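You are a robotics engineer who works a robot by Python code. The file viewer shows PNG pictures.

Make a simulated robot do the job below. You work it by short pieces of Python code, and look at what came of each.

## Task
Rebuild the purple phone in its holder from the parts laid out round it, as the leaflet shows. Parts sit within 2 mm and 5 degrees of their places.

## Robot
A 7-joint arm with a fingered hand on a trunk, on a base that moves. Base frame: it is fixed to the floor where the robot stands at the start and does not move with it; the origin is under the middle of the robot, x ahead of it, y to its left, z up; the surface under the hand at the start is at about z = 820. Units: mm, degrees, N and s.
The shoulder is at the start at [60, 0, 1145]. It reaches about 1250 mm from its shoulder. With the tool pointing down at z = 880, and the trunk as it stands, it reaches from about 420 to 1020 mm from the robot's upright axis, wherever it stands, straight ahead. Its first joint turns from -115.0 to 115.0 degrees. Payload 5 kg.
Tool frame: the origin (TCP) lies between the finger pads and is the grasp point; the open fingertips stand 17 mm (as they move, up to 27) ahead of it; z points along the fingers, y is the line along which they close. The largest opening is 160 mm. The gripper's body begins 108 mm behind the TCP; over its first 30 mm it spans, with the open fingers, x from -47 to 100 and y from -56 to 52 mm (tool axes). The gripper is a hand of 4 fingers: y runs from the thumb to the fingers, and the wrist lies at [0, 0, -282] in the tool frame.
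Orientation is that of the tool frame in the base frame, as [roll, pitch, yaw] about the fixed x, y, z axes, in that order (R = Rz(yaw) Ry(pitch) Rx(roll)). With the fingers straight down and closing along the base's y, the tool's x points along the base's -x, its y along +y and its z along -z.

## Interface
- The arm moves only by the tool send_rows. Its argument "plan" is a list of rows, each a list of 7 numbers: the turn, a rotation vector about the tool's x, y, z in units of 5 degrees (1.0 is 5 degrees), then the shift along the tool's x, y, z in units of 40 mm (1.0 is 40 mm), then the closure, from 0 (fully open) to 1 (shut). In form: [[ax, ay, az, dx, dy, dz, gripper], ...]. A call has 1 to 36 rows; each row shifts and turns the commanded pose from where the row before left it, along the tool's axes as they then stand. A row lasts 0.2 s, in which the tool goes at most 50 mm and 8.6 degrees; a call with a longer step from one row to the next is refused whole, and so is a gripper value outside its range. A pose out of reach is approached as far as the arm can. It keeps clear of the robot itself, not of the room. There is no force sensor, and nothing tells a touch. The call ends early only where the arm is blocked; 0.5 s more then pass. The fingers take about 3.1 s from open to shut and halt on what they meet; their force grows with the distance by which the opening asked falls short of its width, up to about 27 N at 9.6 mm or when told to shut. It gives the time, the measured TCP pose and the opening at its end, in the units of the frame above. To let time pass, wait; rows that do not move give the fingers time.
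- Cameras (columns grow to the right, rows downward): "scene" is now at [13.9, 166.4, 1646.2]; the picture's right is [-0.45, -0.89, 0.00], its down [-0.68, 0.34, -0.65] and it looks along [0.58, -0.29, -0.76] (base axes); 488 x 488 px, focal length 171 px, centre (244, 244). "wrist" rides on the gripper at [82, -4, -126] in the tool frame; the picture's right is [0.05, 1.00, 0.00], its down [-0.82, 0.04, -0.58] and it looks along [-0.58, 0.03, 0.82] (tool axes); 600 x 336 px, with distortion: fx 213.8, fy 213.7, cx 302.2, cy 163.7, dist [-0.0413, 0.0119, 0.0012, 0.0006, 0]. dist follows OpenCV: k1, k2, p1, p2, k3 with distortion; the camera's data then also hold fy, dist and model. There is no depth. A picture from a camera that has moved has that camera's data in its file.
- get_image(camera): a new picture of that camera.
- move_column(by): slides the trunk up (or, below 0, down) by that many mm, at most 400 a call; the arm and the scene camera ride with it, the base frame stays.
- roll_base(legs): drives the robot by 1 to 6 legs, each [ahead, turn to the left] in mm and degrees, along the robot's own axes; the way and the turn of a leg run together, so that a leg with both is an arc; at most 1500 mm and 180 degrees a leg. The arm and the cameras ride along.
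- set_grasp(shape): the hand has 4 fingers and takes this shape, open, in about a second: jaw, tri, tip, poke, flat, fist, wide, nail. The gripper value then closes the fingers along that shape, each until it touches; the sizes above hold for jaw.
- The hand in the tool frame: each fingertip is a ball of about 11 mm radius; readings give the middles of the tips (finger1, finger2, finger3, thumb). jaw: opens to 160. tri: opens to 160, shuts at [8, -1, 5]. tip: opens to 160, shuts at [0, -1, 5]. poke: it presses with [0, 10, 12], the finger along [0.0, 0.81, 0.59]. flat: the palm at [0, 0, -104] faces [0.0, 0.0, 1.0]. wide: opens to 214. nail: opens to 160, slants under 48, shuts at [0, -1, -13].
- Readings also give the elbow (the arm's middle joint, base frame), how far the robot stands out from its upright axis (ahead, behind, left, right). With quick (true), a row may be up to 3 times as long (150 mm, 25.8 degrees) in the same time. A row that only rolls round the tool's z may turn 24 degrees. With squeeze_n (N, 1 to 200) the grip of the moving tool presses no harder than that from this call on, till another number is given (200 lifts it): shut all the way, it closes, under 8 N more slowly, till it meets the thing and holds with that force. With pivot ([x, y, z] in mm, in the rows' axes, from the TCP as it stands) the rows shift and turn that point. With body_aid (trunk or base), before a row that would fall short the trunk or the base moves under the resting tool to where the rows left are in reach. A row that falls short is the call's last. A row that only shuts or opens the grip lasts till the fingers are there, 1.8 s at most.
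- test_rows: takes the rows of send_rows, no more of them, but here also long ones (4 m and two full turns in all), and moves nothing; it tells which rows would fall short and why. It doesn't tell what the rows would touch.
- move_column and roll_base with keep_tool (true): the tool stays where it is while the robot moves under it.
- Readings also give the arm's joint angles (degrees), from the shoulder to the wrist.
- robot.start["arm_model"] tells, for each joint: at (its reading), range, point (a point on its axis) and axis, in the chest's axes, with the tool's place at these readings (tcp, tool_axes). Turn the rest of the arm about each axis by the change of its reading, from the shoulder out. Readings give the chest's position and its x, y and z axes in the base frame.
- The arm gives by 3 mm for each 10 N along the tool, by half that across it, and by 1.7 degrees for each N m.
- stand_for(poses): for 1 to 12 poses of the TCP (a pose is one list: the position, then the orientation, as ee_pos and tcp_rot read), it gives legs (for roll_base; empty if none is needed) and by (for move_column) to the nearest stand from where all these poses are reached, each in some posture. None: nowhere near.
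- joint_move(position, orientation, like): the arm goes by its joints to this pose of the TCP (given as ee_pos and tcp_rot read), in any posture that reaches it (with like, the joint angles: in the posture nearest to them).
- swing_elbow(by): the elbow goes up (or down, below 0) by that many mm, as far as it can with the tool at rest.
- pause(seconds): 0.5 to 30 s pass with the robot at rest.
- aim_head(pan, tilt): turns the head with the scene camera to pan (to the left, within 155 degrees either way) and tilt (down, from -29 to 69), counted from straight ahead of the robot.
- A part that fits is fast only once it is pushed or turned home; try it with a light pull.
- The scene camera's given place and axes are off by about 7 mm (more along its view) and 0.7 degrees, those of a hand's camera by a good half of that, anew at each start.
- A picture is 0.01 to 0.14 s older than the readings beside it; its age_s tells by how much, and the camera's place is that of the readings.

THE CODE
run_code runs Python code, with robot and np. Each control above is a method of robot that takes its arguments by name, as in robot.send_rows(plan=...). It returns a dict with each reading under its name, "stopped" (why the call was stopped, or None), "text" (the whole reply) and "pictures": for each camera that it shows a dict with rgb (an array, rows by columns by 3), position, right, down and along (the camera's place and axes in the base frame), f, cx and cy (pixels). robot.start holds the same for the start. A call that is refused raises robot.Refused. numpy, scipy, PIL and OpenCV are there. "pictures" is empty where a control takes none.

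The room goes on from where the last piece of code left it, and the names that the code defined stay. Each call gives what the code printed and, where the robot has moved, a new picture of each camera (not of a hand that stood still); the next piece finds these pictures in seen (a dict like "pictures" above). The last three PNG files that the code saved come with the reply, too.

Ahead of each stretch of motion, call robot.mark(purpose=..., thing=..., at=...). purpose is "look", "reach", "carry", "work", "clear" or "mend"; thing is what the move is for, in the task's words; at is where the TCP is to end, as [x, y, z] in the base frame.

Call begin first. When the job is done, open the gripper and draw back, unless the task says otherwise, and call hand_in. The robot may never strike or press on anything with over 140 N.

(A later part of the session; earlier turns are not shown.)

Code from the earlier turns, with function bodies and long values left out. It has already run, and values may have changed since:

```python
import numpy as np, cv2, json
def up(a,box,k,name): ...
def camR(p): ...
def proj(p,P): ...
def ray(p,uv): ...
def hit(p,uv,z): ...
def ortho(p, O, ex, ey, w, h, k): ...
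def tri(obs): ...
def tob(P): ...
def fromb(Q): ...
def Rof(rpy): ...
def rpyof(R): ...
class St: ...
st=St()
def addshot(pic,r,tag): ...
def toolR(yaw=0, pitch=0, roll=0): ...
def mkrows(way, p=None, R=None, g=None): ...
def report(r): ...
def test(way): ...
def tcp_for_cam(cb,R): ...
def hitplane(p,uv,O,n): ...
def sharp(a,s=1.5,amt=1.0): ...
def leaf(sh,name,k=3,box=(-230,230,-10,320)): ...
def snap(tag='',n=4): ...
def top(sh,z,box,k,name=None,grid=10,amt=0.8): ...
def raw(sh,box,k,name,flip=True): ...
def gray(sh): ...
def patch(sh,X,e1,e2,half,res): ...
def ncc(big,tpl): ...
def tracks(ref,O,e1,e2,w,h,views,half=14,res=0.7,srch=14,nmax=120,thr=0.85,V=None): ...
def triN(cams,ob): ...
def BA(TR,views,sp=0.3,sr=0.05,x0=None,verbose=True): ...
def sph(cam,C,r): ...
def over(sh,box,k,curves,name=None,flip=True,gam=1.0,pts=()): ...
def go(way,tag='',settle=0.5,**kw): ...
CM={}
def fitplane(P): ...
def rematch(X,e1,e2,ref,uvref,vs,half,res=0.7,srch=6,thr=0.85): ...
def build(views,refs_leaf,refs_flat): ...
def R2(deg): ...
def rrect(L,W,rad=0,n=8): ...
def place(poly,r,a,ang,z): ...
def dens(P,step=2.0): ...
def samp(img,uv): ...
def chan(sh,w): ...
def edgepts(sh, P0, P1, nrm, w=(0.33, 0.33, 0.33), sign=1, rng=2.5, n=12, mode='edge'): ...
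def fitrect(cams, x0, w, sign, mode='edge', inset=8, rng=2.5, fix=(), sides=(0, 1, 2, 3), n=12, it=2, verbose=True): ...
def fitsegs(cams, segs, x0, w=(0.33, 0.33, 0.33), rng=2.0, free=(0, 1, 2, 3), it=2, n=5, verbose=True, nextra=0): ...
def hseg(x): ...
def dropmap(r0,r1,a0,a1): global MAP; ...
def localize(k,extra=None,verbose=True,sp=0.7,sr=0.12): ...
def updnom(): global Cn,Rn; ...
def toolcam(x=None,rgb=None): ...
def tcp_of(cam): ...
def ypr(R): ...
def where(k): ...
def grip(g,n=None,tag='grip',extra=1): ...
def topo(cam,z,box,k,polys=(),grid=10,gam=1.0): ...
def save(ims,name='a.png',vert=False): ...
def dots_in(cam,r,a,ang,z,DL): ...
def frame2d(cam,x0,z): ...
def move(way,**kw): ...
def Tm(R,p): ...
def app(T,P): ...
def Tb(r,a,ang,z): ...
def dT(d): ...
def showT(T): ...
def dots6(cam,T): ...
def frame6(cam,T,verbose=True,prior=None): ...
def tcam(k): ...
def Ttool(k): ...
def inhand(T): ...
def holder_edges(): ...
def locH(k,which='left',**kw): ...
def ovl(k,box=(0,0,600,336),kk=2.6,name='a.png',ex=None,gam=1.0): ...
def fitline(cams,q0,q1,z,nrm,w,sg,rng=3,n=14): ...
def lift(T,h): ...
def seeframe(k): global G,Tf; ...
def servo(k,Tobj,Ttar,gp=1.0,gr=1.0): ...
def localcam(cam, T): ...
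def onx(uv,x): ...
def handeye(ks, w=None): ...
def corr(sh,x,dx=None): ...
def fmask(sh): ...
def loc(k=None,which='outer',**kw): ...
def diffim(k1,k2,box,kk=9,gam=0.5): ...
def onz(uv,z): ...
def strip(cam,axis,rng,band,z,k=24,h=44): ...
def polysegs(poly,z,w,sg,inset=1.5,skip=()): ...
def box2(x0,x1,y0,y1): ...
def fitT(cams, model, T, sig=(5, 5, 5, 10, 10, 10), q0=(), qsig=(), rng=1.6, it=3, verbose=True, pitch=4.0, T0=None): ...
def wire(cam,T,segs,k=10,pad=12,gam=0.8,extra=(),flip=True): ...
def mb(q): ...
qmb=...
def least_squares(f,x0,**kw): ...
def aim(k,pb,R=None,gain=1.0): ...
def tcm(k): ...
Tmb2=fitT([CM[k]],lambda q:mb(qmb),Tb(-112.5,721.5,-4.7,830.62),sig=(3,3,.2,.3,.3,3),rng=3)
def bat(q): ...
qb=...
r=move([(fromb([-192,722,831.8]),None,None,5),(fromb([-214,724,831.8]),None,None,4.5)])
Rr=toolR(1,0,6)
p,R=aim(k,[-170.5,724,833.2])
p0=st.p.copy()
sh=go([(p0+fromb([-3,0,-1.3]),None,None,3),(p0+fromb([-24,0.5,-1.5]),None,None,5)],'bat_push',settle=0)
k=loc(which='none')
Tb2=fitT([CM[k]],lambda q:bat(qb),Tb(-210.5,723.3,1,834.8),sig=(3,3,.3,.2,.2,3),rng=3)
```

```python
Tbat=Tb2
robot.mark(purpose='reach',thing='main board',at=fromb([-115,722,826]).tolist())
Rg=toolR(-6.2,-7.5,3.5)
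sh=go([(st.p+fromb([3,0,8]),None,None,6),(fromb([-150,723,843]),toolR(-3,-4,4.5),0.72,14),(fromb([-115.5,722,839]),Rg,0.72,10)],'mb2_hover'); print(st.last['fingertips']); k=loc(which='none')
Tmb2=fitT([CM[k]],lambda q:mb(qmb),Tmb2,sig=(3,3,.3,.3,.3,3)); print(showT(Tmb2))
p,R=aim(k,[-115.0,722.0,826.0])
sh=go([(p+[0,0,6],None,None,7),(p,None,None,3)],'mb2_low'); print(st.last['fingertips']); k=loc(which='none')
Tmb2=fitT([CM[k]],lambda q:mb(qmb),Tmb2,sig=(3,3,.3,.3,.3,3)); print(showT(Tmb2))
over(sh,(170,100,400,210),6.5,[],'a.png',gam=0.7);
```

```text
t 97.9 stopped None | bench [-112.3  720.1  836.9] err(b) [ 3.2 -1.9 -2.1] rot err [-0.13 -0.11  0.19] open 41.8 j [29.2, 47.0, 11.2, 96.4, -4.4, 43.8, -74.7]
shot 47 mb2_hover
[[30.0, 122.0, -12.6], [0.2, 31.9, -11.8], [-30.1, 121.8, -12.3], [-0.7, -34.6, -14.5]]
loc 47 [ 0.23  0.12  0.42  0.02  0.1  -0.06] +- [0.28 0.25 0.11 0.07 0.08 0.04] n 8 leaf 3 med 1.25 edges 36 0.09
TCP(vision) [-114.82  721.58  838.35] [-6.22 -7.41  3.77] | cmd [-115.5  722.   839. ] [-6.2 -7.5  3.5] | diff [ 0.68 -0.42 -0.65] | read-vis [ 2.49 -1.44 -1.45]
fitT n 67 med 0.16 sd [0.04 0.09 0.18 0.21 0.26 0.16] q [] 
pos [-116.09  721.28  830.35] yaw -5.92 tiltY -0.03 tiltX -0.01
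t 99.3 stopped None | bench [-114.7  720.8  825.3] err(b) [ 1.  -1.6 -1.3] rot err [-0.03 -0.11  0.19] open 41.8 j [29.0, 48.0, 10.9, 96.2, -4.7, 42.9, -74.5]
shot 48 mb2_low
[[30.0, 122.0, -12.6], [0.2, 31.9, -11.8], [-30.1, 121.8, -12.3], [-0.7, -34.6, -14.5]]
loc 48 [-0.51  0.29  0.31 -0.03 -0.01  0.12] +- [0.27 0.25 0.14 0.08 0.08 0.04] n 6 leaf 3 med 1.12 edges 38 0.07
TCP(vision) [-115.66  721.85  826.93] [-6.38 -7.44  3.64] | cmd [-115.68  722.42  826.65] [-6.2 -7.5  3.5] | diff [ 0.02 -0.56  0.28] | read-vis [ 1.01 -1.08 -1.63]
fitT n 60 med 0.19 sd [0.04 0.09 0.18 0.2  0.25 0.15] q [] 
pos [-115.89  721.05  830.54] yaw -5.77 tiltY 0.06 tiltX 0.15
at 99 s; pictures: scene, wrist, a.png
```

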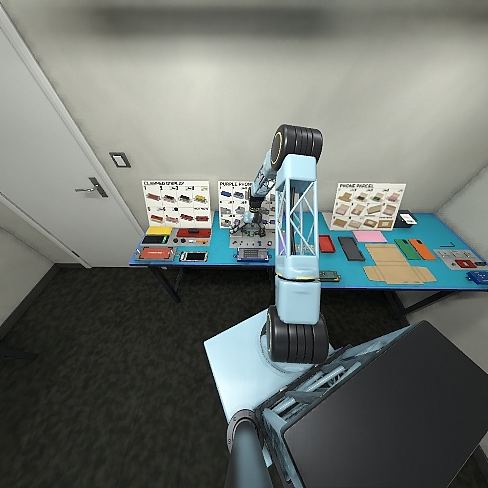

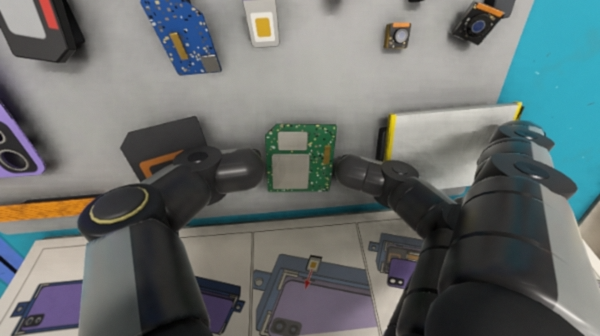

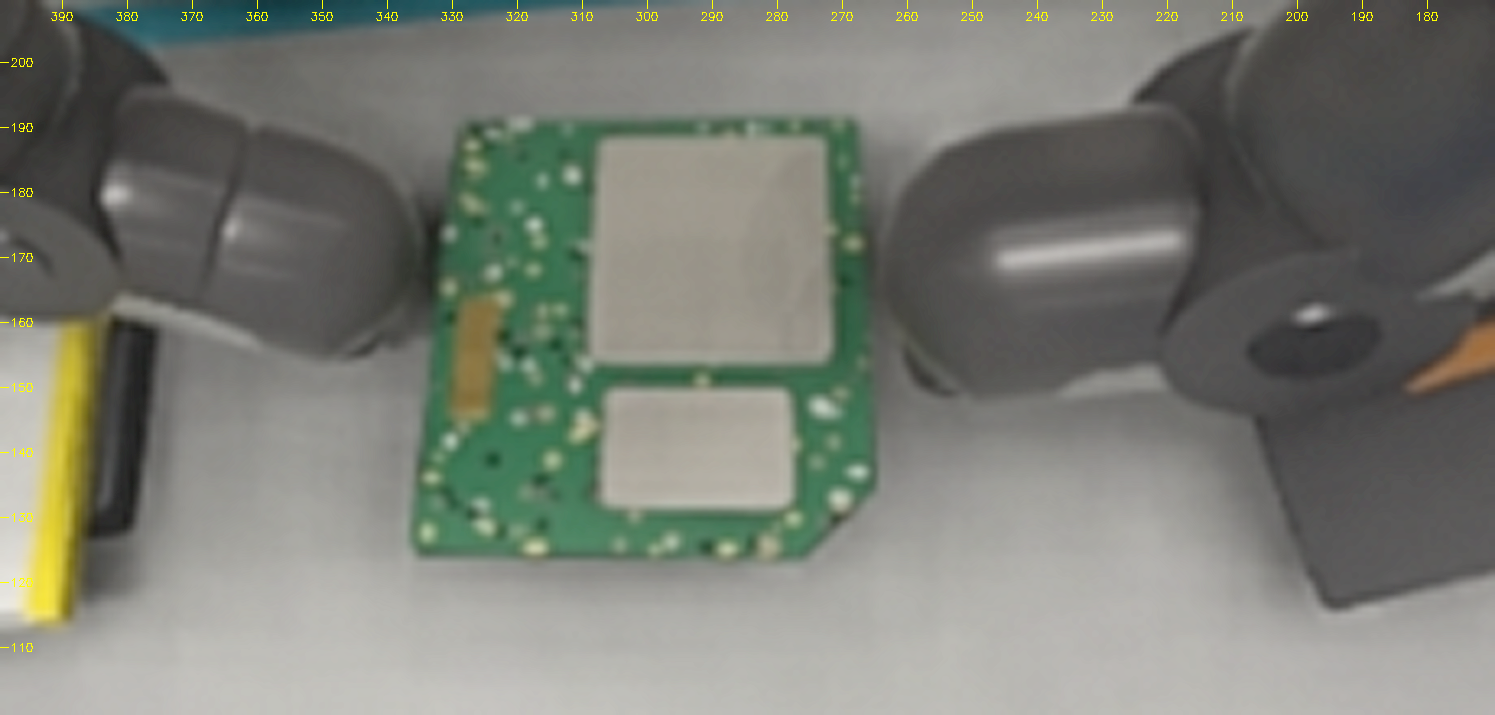

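```python
dropmap(-260,-80,690,768)
r=move([(st.p+fromb([0.3,0,-1.0]),None,None,3)])
sh=grip(1.0,2,'mb2_grip',3); k=loc(which='none')
Tmb3=fitT([CM[k]],lambda q:mb(qmb),Tmb2,sig=(3,3,3,8,8,3),rng=3); print(showT(Tmb3)); Gmb=np.linalg.inv(Ttool(k))@Tmb3; print(inhand(Gmb))
save([over(sh,(200,100,400,210),7.5,[],gam=0.7),wire(CM[k],Tmb3,mb(qmb),5)],'a.png',True)
```

```text
dropped 18
t 102.2 stopped None | bench [-113.6  721.4  824.1] err(b) [ 1.8 -1.  -1.5] rot err [-0.33 -0.01  0.2 ] open 36.4 j [29.1, 48.1, 11.1, 96.2, -4.6, 42.8, -74.6]
tips [[30.0, 116.4, -7.5], [0.2, 28.2, -11.9], [-30.0, 115.6, -8.4], [0.1, -30.7, -15.2]]
shot 49 mb2_grip
loc 49 [-0.44 -1.06  0.07 -0.    0.07  0.06] +- [0.27 0.23 0.11 0.07 0.08 0.04] n 6 leaf 3 med 1.24 edges 35 0.07
TCP(vision) [-115.64  722.03  825.7 ] [-6.44 -7.39  3.85] | cmd [-115.38  722.42  825.65] [-6.2 -7.5  3.5] | diff [-0.26 -0.39  0.06] | read-vis [ 2.02 -0.63 -1.6 ]
fitT n 53 med 0.16 sd [0.05 0.14 0.29 0.31 0.53 0.19] q [] 
pos [-116.97  721.36  830.27] yaw -5.84 tiltY -0.65 tiltX 0.29
in tool: pos [ 1.4   1.54 -4.33] ang [-89.49  -4.57   7.65]
at 102 s; pictures: scene, wrist, a.png
```

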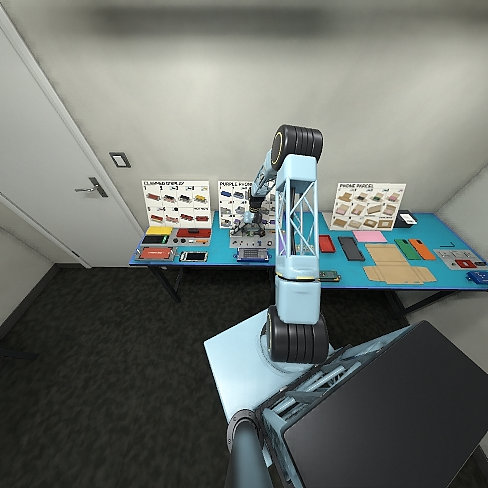

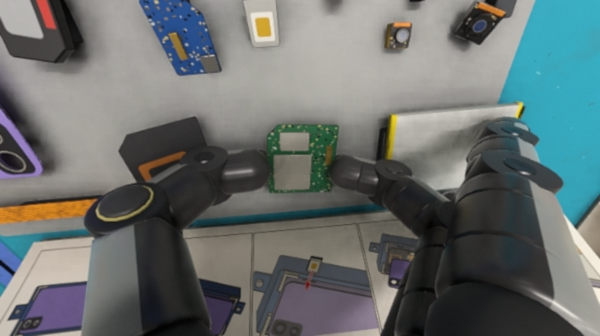

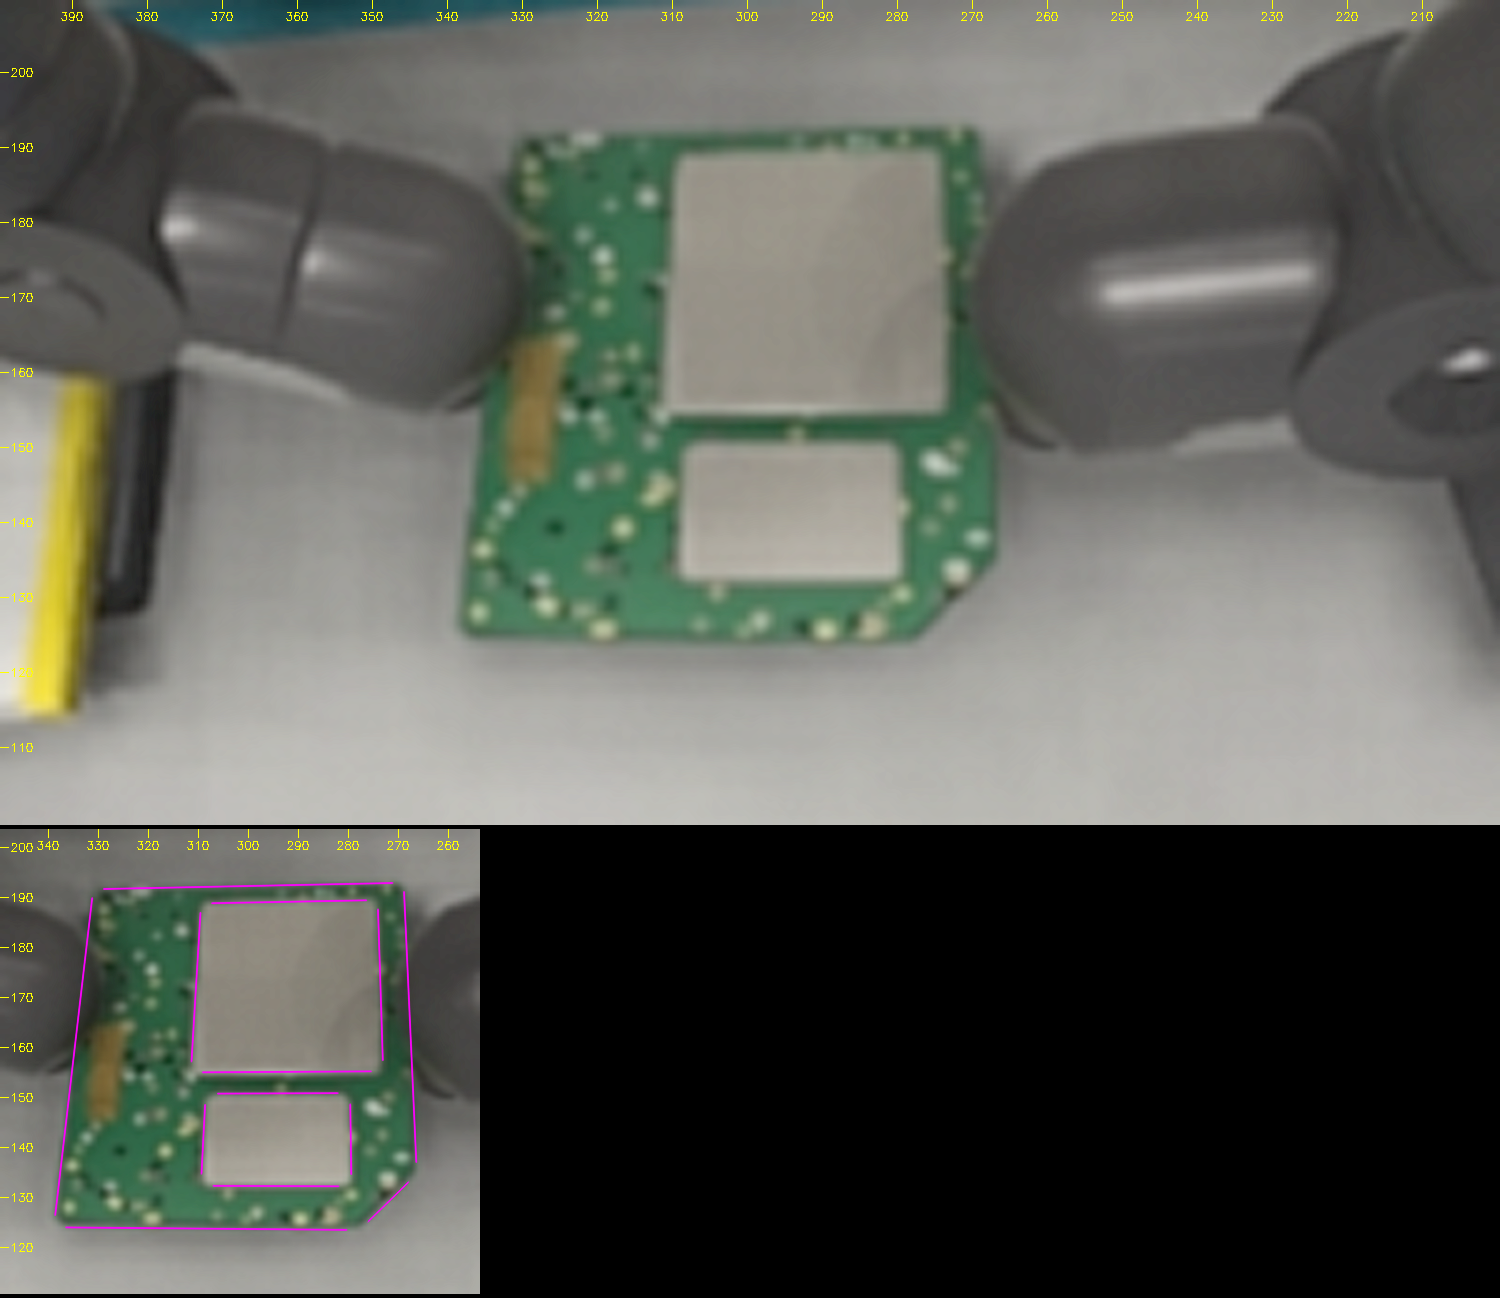

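```python
robot.mark(purpose='carry',thing='main board into the frame',at=fromb([-52,533,857]).tolist())
sh=go([(st.p+[0,0,4],None,None,1.4),(st.p+[0,0,10],None,None,3)],'mb2_lift'); print(st.last['fingertips']); k=loc(which='none')
Gmb2=fitT([tcm(k)],lambda q:mb(qmb),Gmb,sig=(1,2,2,8,8,3),rng=3); print(inhand(Gmb2))
save([over(sh,(200,100,400,210),7.5,[],gam=0.7),wire(tcm(k),Gmb2,mb(qmb),5)],'a.png',True)
```

```text
t 104.2 stopped None | bench [-113.9  721.8  834.8] err(b) [ 1.4 -0.6 -0.8] rot err [-0.11 -0.01  0.1 ] open 27.4 j [29.2, 47.3, 11.2, 96.3, -4.5, 43.6, -74.6]
shot 50 mb2_lift
[[30.4, 116.3, -6.7], [0.1, 22.3, -12.7], [-29.5, 118.7, -9.5], [0.7, -26.8, -14.2]]
loc 50 [-0.17 -1.24 -0.11  0.23  0.25  0.1 ] +- [0.23 0.22 0.1  0.07 0.06 0.03] n 8 leaf 3 med 0.9 edges 36 0.08
TCP(vision) [-115.63  722.24  835.06] [-6.24 -7.62  3.95] | cmd [-115.38  722.42  835.65] [-6.2 -7.5  3.5] | diff [-0.24 -0.17 -0.59] | read-vis [ 1.69 -0.44 -0.26]
fitT n 47 med 0.44 sd [0.11 0.26 0.54 0.59 0.99 0.39] q [] 
in tool: pos [-2.2   2.11  3.24] ang [-94.84  -8.52  17.99]
at 104 s; pictures: scene, wrist, a.png
```

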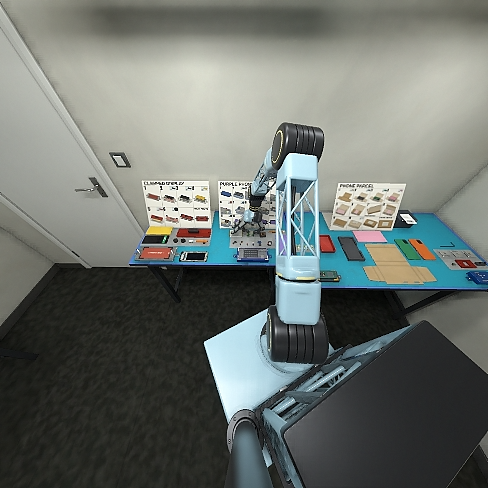

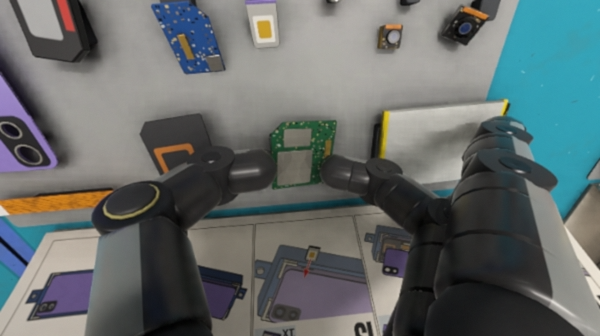

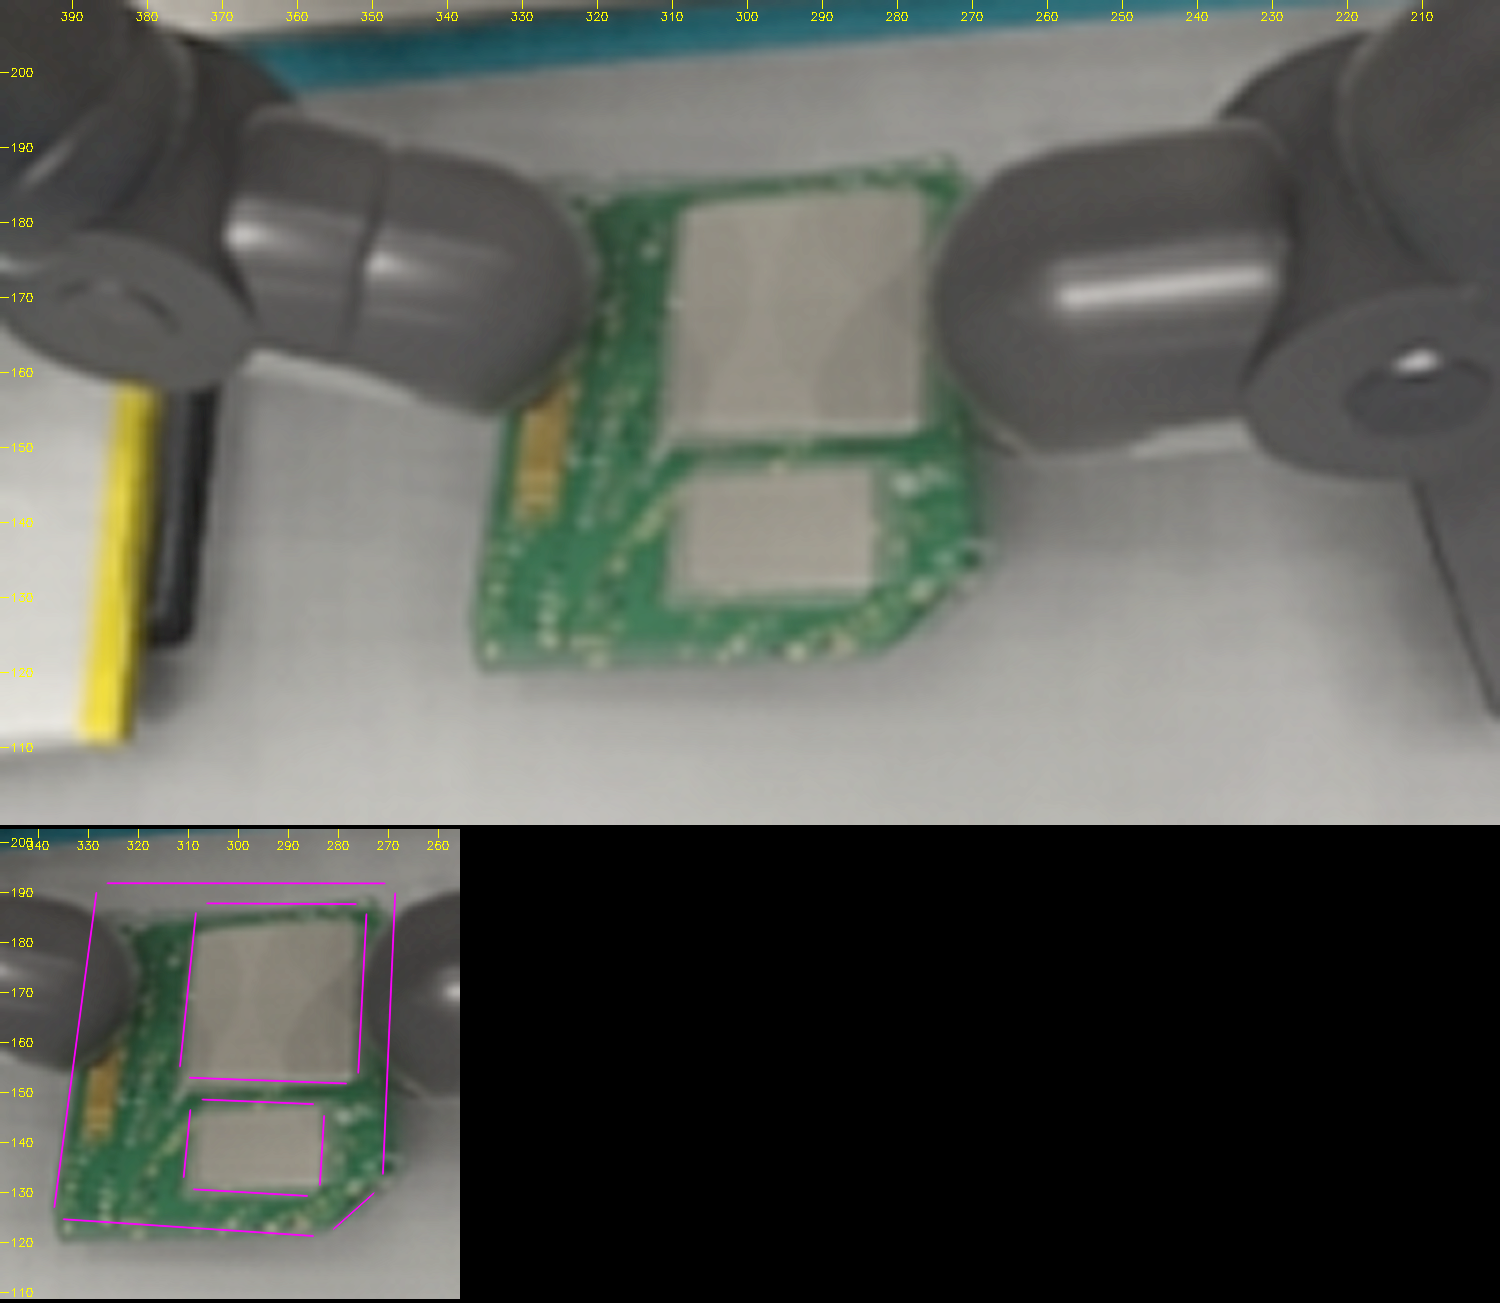

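```python
r=robot.pause(seconds=0.5); st.last=r; report(r); print(r['fingertips'])
sh=snap('mb2_after'); k=loc(which='none')
Tmb4=fitT([CM[k]],lambda q:mb(qmb),Tb(-118,721,-5.8,830.5),sig=(3,3,2,8,8,3),rng=4,it=4); print(showT(Tmb4))
save([over(sh,(200,100,400,210),7.5,[],gam=0.7),wire(CM[k],Tmb4,mb(qmb),5)],'a.png',True)
```

```text
t 106.1 stopped None | bench [-113.9  721.8  834.9] err(b) [ 1.4 -0.6 -0.7] rot err [-0.14 -0.22  0.28] open 0.0 j [29.2, 47.3, 11.2, 96.3, -4.5, 43.5, -74.6]
[[29.5, 122.3, -12.0], [-0.6, 7.8, -10.9], [-29.7, 121.6, -12.9], [-0.9, -14.0, -12.9]]
loc 51 [-0.27 -1.14 -0.18  0.24  0.26  0.11] +- [0.2  0.21 0.1  0.06 0.06 0.03] n 12 leaf 3 med 0.58 edges 36 0.1
TCP(vision) [-115.57  722.31  835.16] [-6.24 -7.62  3.97] | cmd [-115.38  722.42  835.65] [-6.2 -7.5  3.5] | diff [-0.19 -0.11 -0.49] | read-vis [ 1.64 -0.51 -0.26]
fitT n 25 med 0.64 sd [0.18 0.34 0.69 0.82 0.75 0.46] q [] 
pos [-119.17  719.1   833.65] yaw -0.86 tiltY -5.78 tiltX -23.81
at 106 s; pictures: scene, wrist, a.png
```

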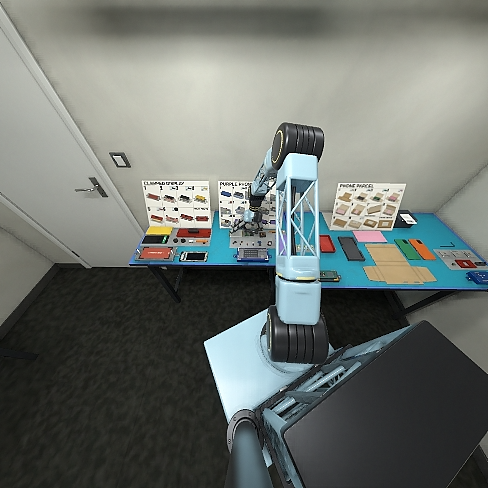

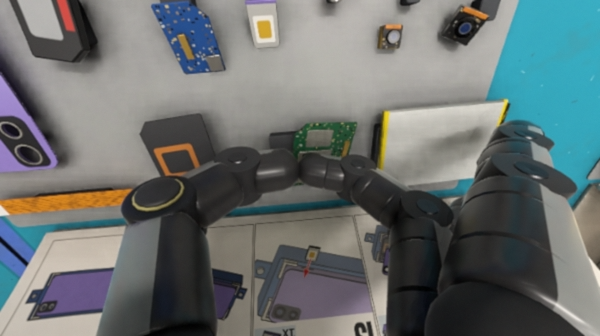

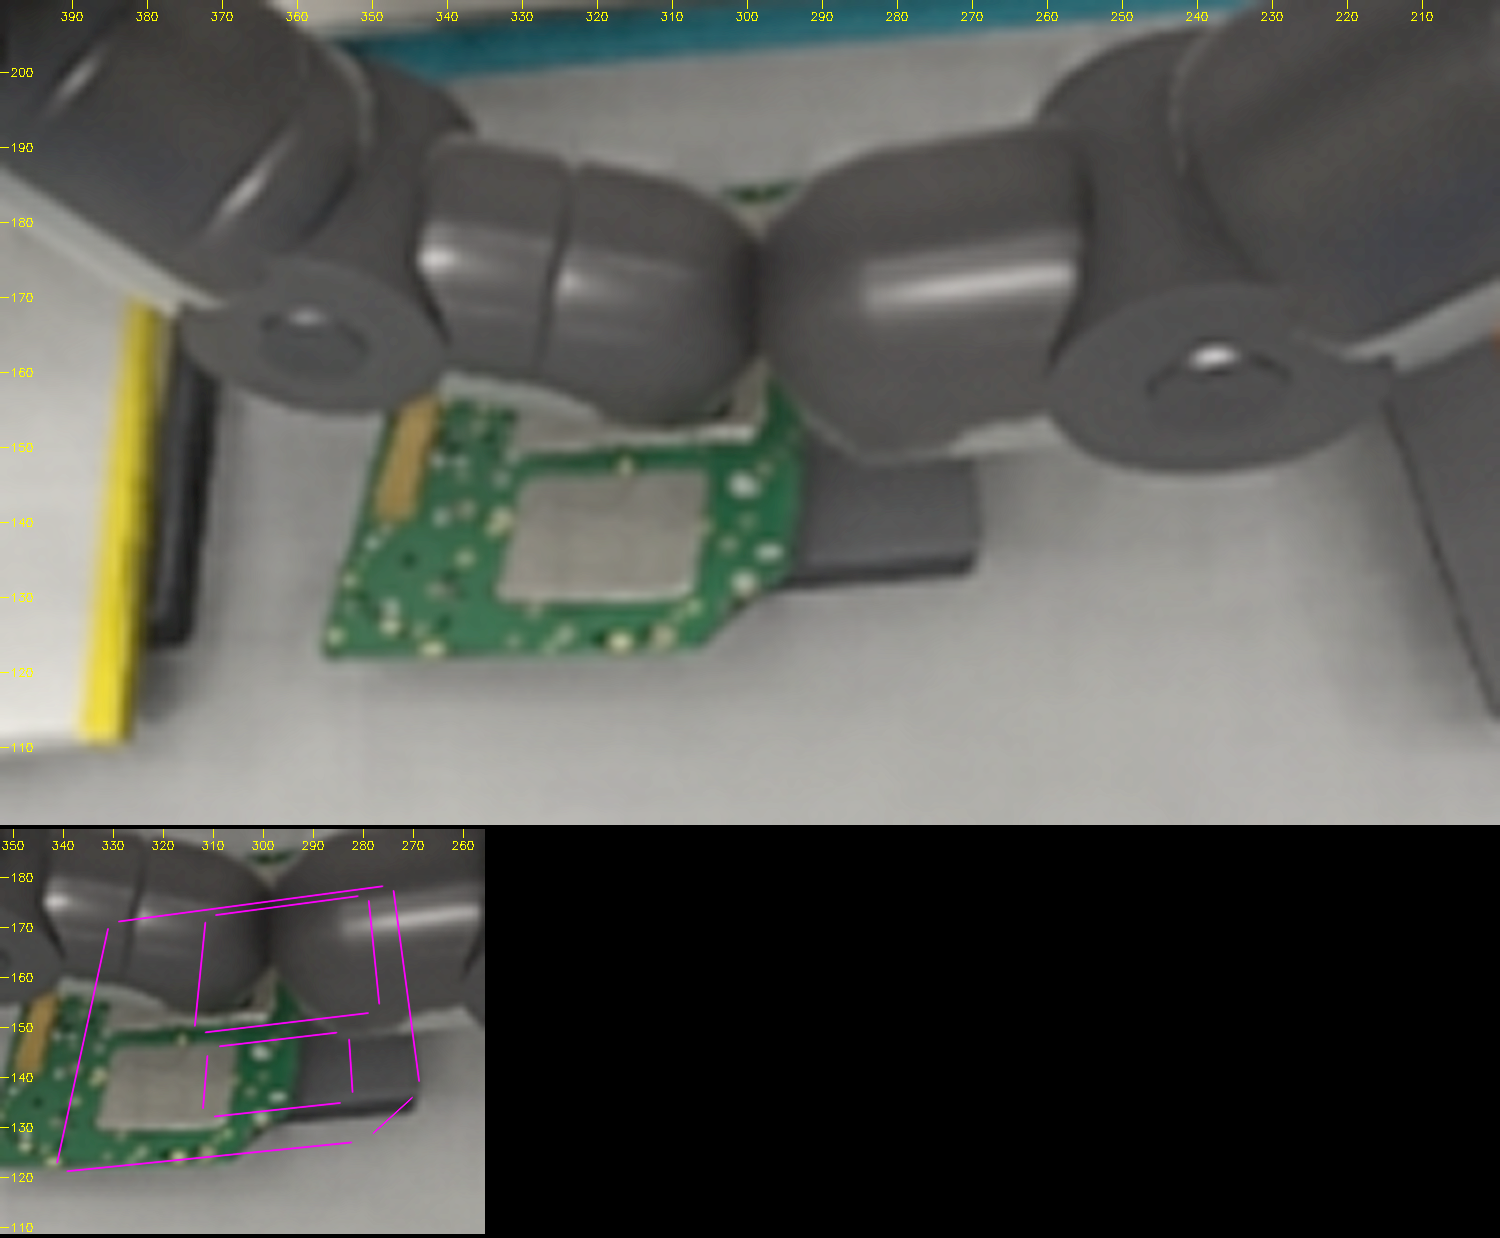

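```python
def pnp(cam,X,U,T0,sig=(10,10,10,30,30,30)):
    X=np.array(X,float);U=np.array(U,float)
    o=least_squares(lambda d:np.r_[((proj(cam,app(T0@dT(d),X))-U)/0.5).ravel(),d/np.array(sig)],np.zeros(6)); print('pnp res',np.abs(o.fun[:-6]).max().round(2)*0.5); return T0@dT(o.x)
L,W,h,a0,a1,a2,a3,b0,b1,b2,b3=qmb
T=pnp(CM[51],[[-L/2,-W/2,0],[L/2-7,-W/2,0],[b0,b2,h],[b1,b2,h],[b1,b3,h],[b0,b3,h],[a1,a2,h]],[[357,121.5],[306,123.3],[333.5,129.3],[306.7,129.7],[305,147.2],[329.7,146.5],[298.3,151]],Tb(-133,721,-6,830))
print(showT(T))
Tmb4=fitT([CM[51]],lambda q:mb(qmb),T,sig=(3,3,2,8,8,3),rng=1.5); print(showT(Tmb4))
print(tob(app(Tmb4,np.c_[rrect(L,W),np.zeros(4)])).round(1))
print('stand',tob(hit(CM[51],[[269.5,135],[290,133.5],[269,148]],829.6)).round(1))
save([wire(CM[51],Tmb4,mb(qmb),9,pad=30)])
```

```text
pnp res 1.015
pos [-132.19  724.84  827.44] yaw -7.99 tiltY -12.62 tiltX -5.55
fitT n 30 med 0.14 sd [0.43 0.39 0.72 0.92 0.57 0.42] q [] 
pos [-131.68  723.95  828.43] yaw -8.37 tiltY -13.82 tiltX -7.63
[[-106.2  745.1  830.5]
 [-148.4  751.3  820. ]
 [-157.1  702.8  826.4]
 [-115.   696.6  836.9]]
stand [[ -97.7  705.9  829.6]
 [-111.1  706.1  829.6]
 [ -96.1  715.1  829.6]]
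at 106 s; pictures: a.png
```

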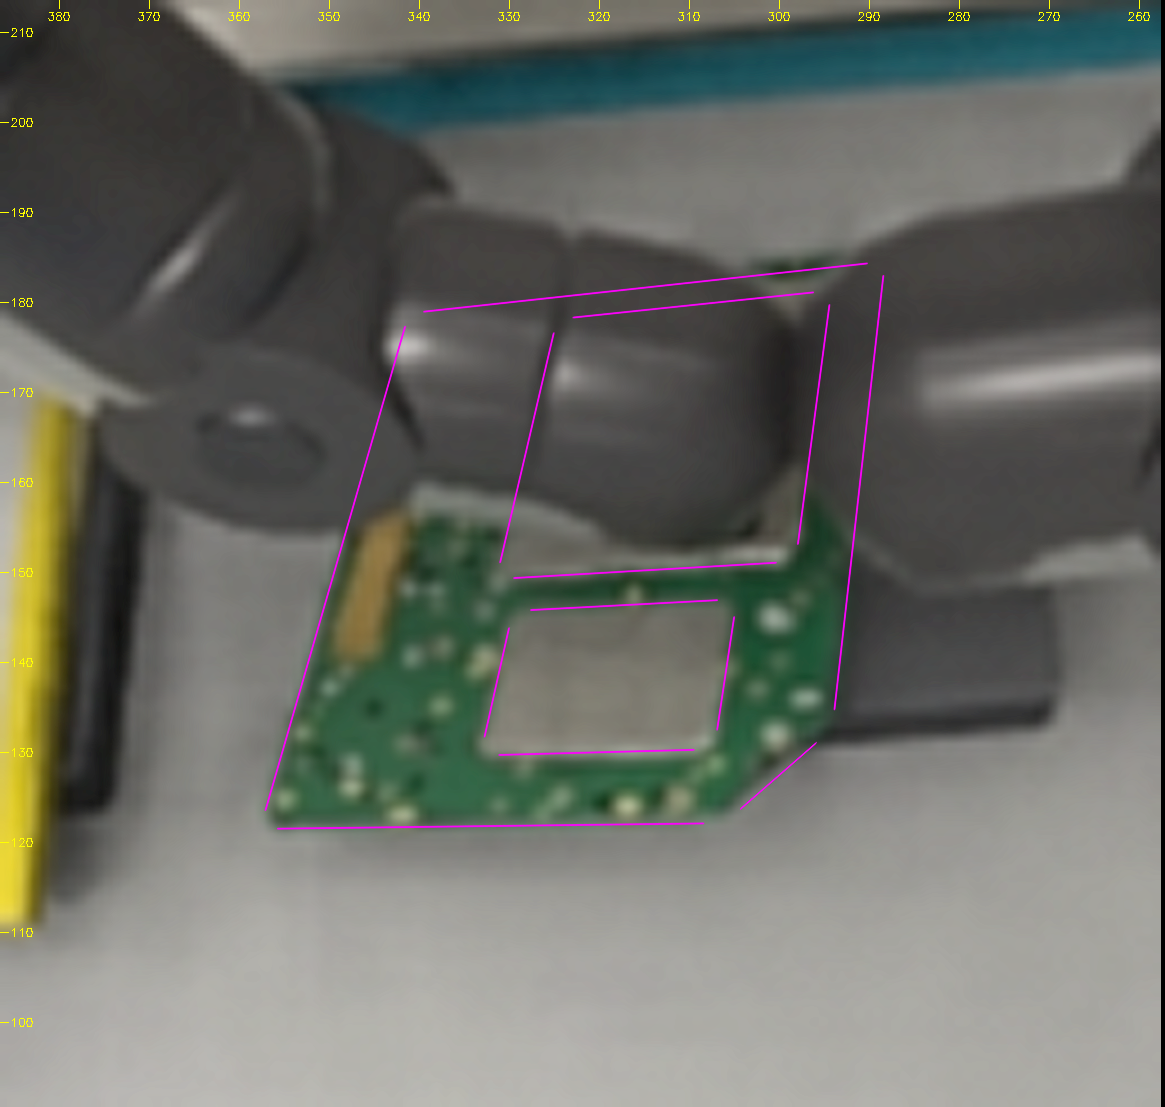

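```python
robot.mark(purpose='mend',thing='main board, draw it back onto its stand',at=fromb([-3,712,852]).tolist())
r=move([(st.p+[0,0,30],toolR(-6,-3,1),None,10)])
r=robot.set_grasp(shape='tip'); st.g=0; st.last=r; print(r['fingertips'])
Rd=toolR(-7,0,-3); FT=np.array([0,89.5,6.7])
sh=go([(fromb([-115,722,830.5+11+14])-Rd@FT,Rd,0,16)],'mb_drag0'); print(st.last['fingertips']); k=loc(which='none')
print('ball',tob(app(Ttool(k),FT)).round(1),'thumb',tob(app(Ttool(k),st.last['fingertips'][3])).round(1))
save([wire(CM[k],Tmb4,mb(qmb),8,pad=40)])
```

```text
[[29.7, 125.4, -15.6], [0.8, 88.3, 6.6], [-30.0, 114.1, -6.4], [0.2, -86.2, 6.4]]
t 110.3 stopped None | bench [-23.5 709.1 865.1] err(b) [ 3.2 -2.  -1.8] rot err [-0.3  -0.2  -0.09] open 159.8 j [29.7, 40.3, 5.4, 104.6, -10.6, 36.0, -73.7]
shot 52 mb_drag0
[[29.7, 125.4, -15.6], [-0.2, 90.0, 6.9], [-30.5, 123.9, -13.5], [-0.6, -93.0, 3.9]]
loc 52 [-0.8  -0.58 -0.6   0.2  -0.05  0.19] +- [0.24 0.31 0.18 0.08 0.07 0.03] n 28 leaf 12 med 0.63 edges 41 0.14
TCP(vision) [-26.03 709.63 867.17] [-6.98 -0.09 -2.72] | cmd [-26.64 711.15 866.87] [-7. -0. -3.] | diff [ 0.61 -1.52  0.3 ] | read-vis [ 2.55 -0.5  -2.07]
ball [-114.5  720.4  856.2] thumb [ 66.4 698.9 867.7]
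at 110 s; pictures: scene, wrist, a.png
```

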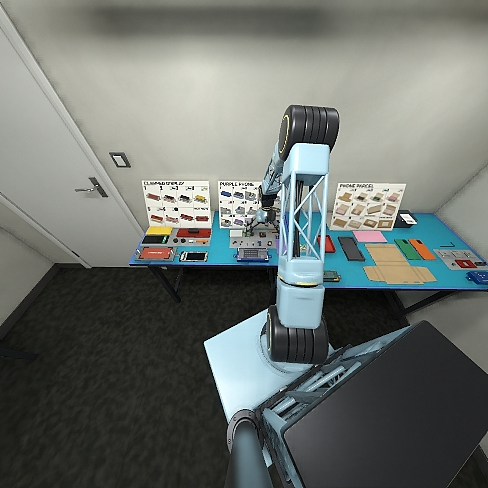

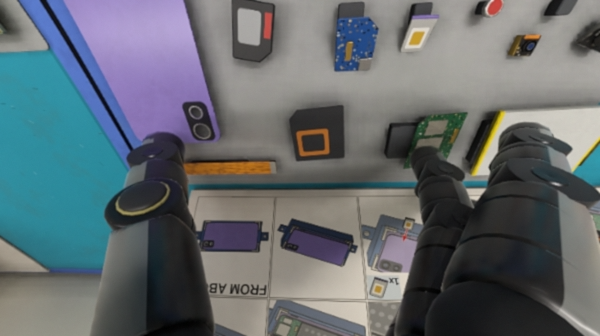

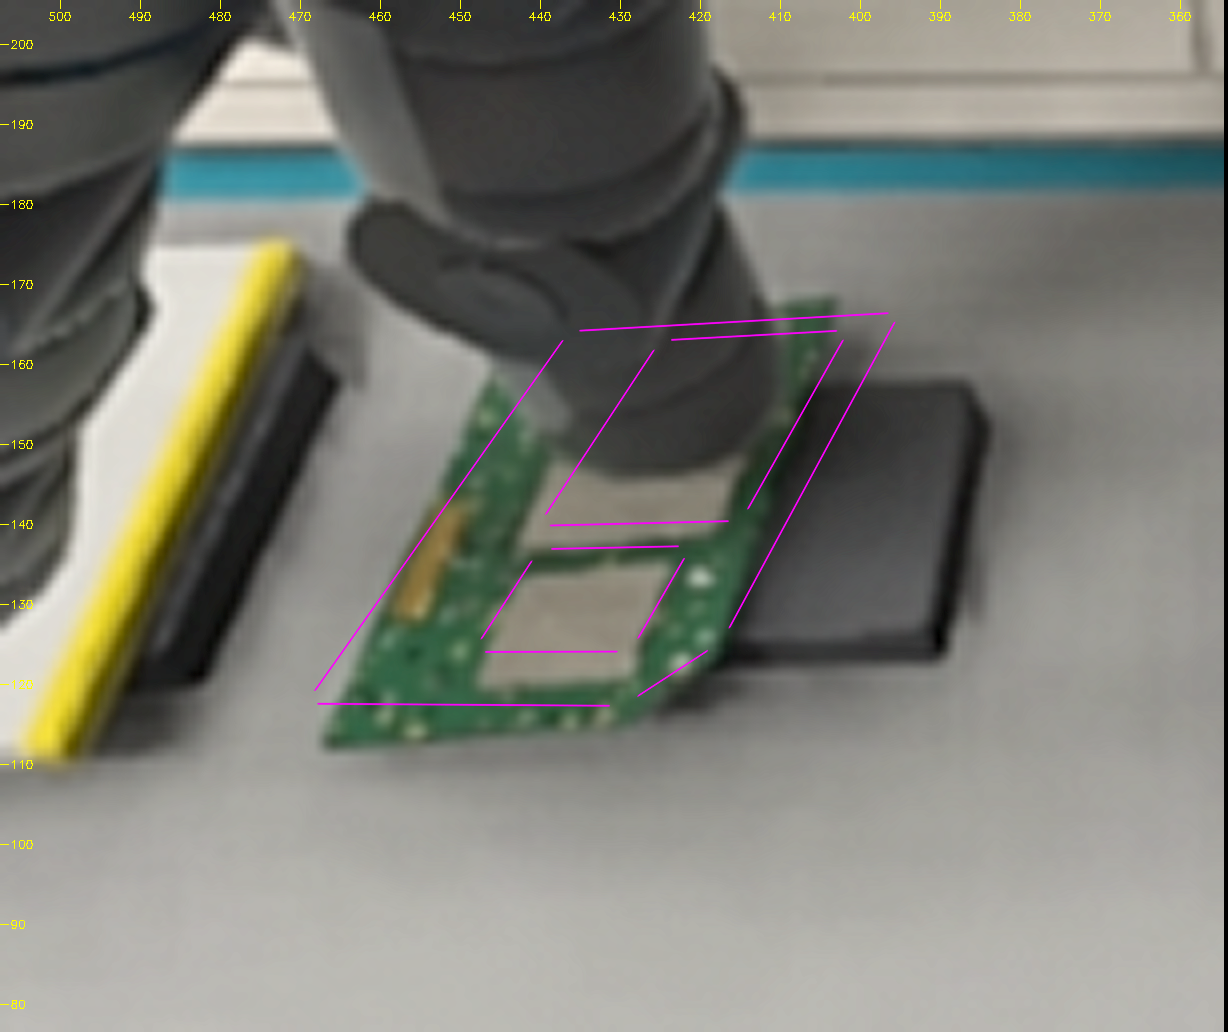

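```python
T=pnp(CM[52],[[-L/2,-W/2,0],[L/2-7,-W/2,0],[b0,b2,h],[b1,b2,h],[b1,b3,h],[b0,b3,h],[a1,a2,h],[a0,a2,h],[L/2,W/2,0]],[[467,112],[429,115],[447.5,119],[428.5,120.3],[423.3,135],[441,134],[417,138.3],[443,136.7],[403,168.3]],Tb(-133,721,-6,828))
print(showT(T))
Tmb4=fitT([CM[52]],lambda q:mb(qmb),T,sig=(3,3,2,8,8,3),rng=1.5); print(showT(Tmb4))
print(tob(app(Tmb4,np.c_[rrect(L,W),np.zeros(4)])).round(1))
for z in (829,829.6,830.2): print('stand',z,tob(hit(CM[52],[[392,126.3],[386.5,157.5]],z)).round(1),tob(hit(CM[51],[[269.5,135]],z)).round(1))
print('stand foot',tob(hit(CM[52],[[389.3,123],[384,151.5],[424,116.5]],822.4)).round(1))
save([wire(CM[52],Tmb4,mb(qmb),9,pad=25)])
```

```text
pnp res 0.94
pos [-136.39  724.5   824.16] yaw -5.40 tiltY -15.02 tiltX 1.40
fitT n 39 med 0.18 sd [0.9  0.42 0.79 0.73 0.45 0.53] q [] 
pos [-135.09  723.46  826.01] yaw -3.48 tiltY -12.31 tiltX 0.22
[[-112.2  747.   830.8]
 [-155.   749.6  821.4]
 [-158.   699.9  821.2]
 [-115.2  697.3  830.6]]
stand 829 [[-97.7 706.8 829. ]
 [-97.9 736.4 829. ]] [[-97.6 706.1 829. ]]
stand 829.6 [[-97.5 706.6 829.6]
 [-97.7 736.  829.6]] [[-97.7 705.9 829.6]]
stand 830.2 [[-97.2 706.3 830.2]
 [-97.4 735.6 830.2]] [[-97.7 705.7 830.2]]
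stand foot [[ -97.5  707.   822.4]
 [ -97.2  734.3  822.4]
 [-124.1  702.4  822.4]]
at 110 s; pictures: a.png
```

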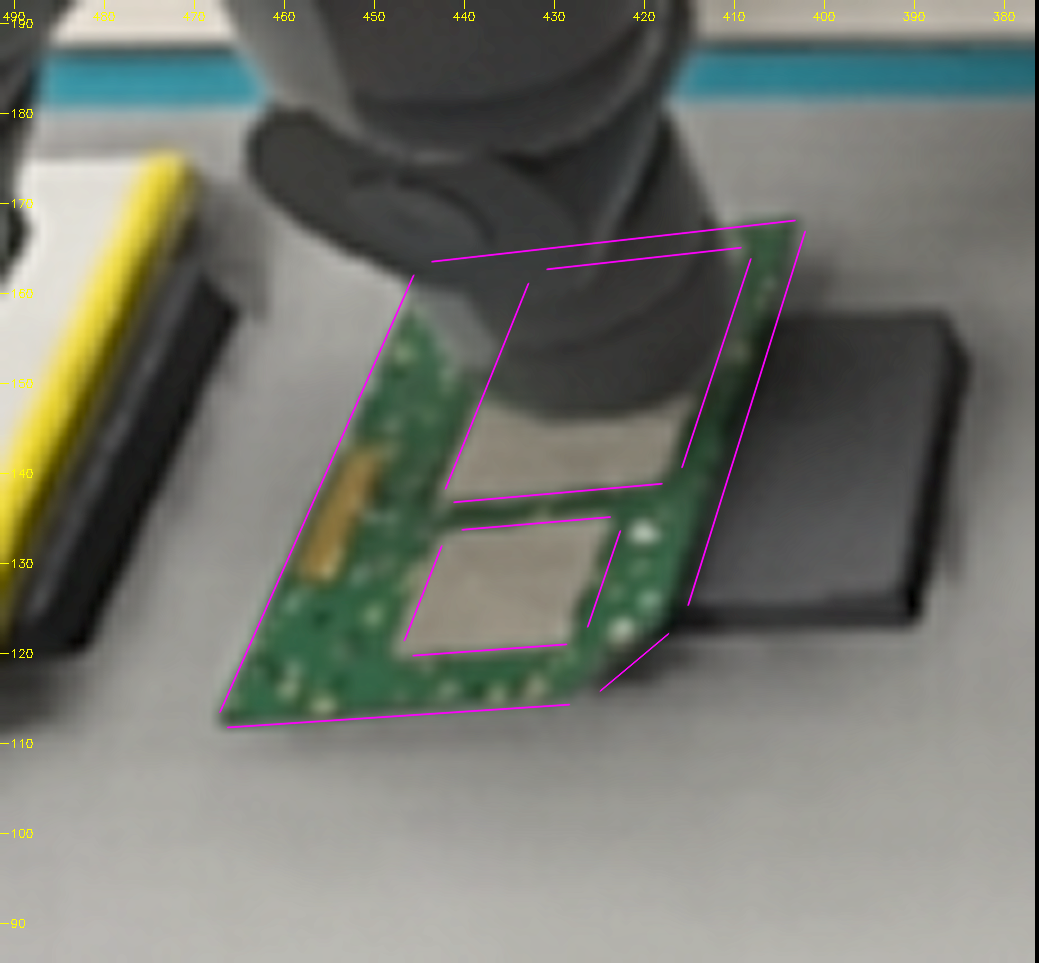

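```python
b=app(Ttool(52),FT); d=fromb([-119.3,724.5,841.9])-b
p1=st.p+d
sh=go([(p1+[0,0,5],None,None,5),(p1,None,None,2.5)],'mb_drag1',settle=0); k=loc(which='none')
print('ball',tob(app(Ttool(k),FT)).round(1))
Tmb4=fitT([CM[k]],lambda q:mb(qmb),Tb(-133.5,722,-4.5,830.5),sig=(3,3,.5,2,2,3),rng=3); print(showT(Tmb4))
save([wire(CM[k],Tmb4,mb(qmb),8,pad=25)])
```

```text
t 111.8 stopped None | bench [-28.8 714.3 853. ] err(b) [ 2.6 -0.9  0.5] rot err [-0.4  -0.11 -0.19] open 159.8 j [29.3, 41.8, 5.3, 103.8, -10.7, 35.2, -73.3]
shot 53 mb_drag1
loc 53 [ 0.18 -0.69  0.16  0.07 -0.16  0.27] +- [0.23 0.27 0.15 0.08 0.08 0.03] n 27 leaf 12 med 0.46 edges 38 0.14
TCP(vision) [-30.11 714.27 852.72] [-6.97  0.11 -2.63] | cmd [-31.48 715.21 852.54] [-7. -0. -3.] | diff [ 1.37 -0.94  0.18] | read-vis [1.27 0.01 0.28]
ball [-118.6  725.1  841.9]
fitT n 35 med 0.09 sd [0.3  0.23 0.4  0.58 0.35 0.41] q [] 
pos [-135.08  722.62  830.11] yaw -4.56 tiltY 0.05 tiltX 0.22
at 112 s; pictures: scene, wrist, a.png
```

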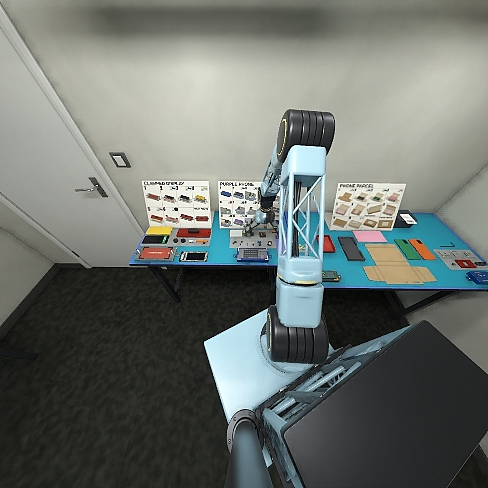

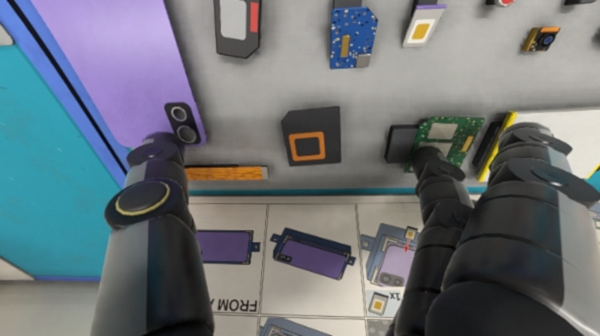

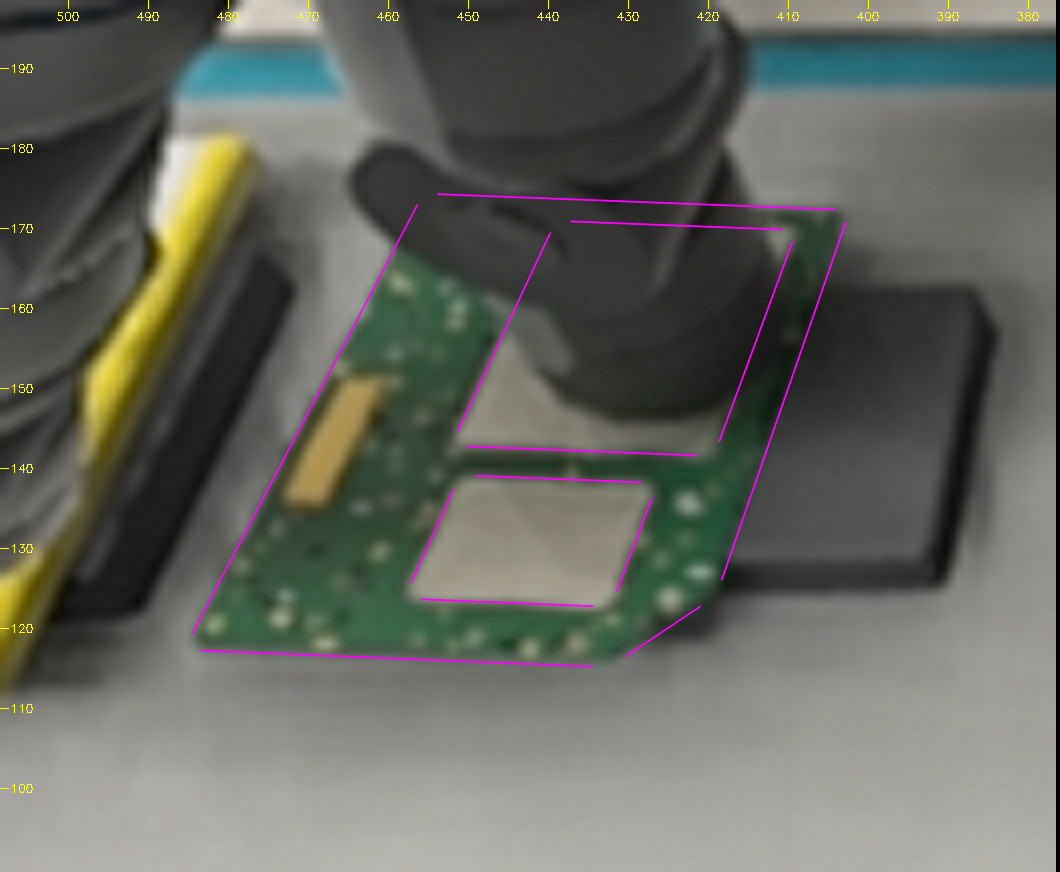

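```python
sh=go([(st.p+fromb([21,-1,-0.2]),None,None,4)],'mb_drag2',settle=0); k=loc(which='none')
print('ball',tob(app(Ttool(k),st.last['fingertips'][1])).round(1),st.last['fingertips'])
best=None
Tmb4=fitT([CM[k]],lambda q:mb(qmb),Tb(-116,721.7,-4.5,830.4),sig=(3,3,.5,2,2,3),rng=4,it=4); print(showT(Tmb4))
save([wire(CM[k],Tmb4,mb(qmb),8,pad=25)])
```

```text
t 113.5 stopped None | bench [ -8.6 713.5 851.1] err(b) [ 1.9 -0.7 -1.2] rot err [-0.4  -0.11 -0.19] open 159.8 j [31.1, 41.9, 5.5, 103.8, -10.8, 35.1, -74.8]
shot 54 mb_drag2
loc 54 [ 0.01 -0.34 -0.52  0.18 -0.05  0.21] +- [0.23 0.29 0.17 0.09 0.08 0.03] n 25 leaf 11 med 0.46 edges 35 0.13
TCP(vision) [-10.48 713.99 852.54] [-6.94  0.01 -2.53] | cmd [-10.48 714.21 852.34] [-7. -0. -3.] | diff [ 0.   -0.22  0.2 ] | read-vis [ 1.9  -0.45 -1.44]
ball [-99.3 724.6 843.4] [[29.7, 125.4, -15.6], [0.2, 89.8, 5.2], [-30.5, 123.9, -13.5], [-0.6, -93.0, 3.9]]
fitT n 32 med 0.06 sd [0.32 0.23 0.43 0.7  0.39 0.42] q [] 
pos [-116.82  722.47  830.26] yaw -4.84 tiltY 0.75 tiltX -0.14
at 114 s; pictures: scene, wrist, a.png
```

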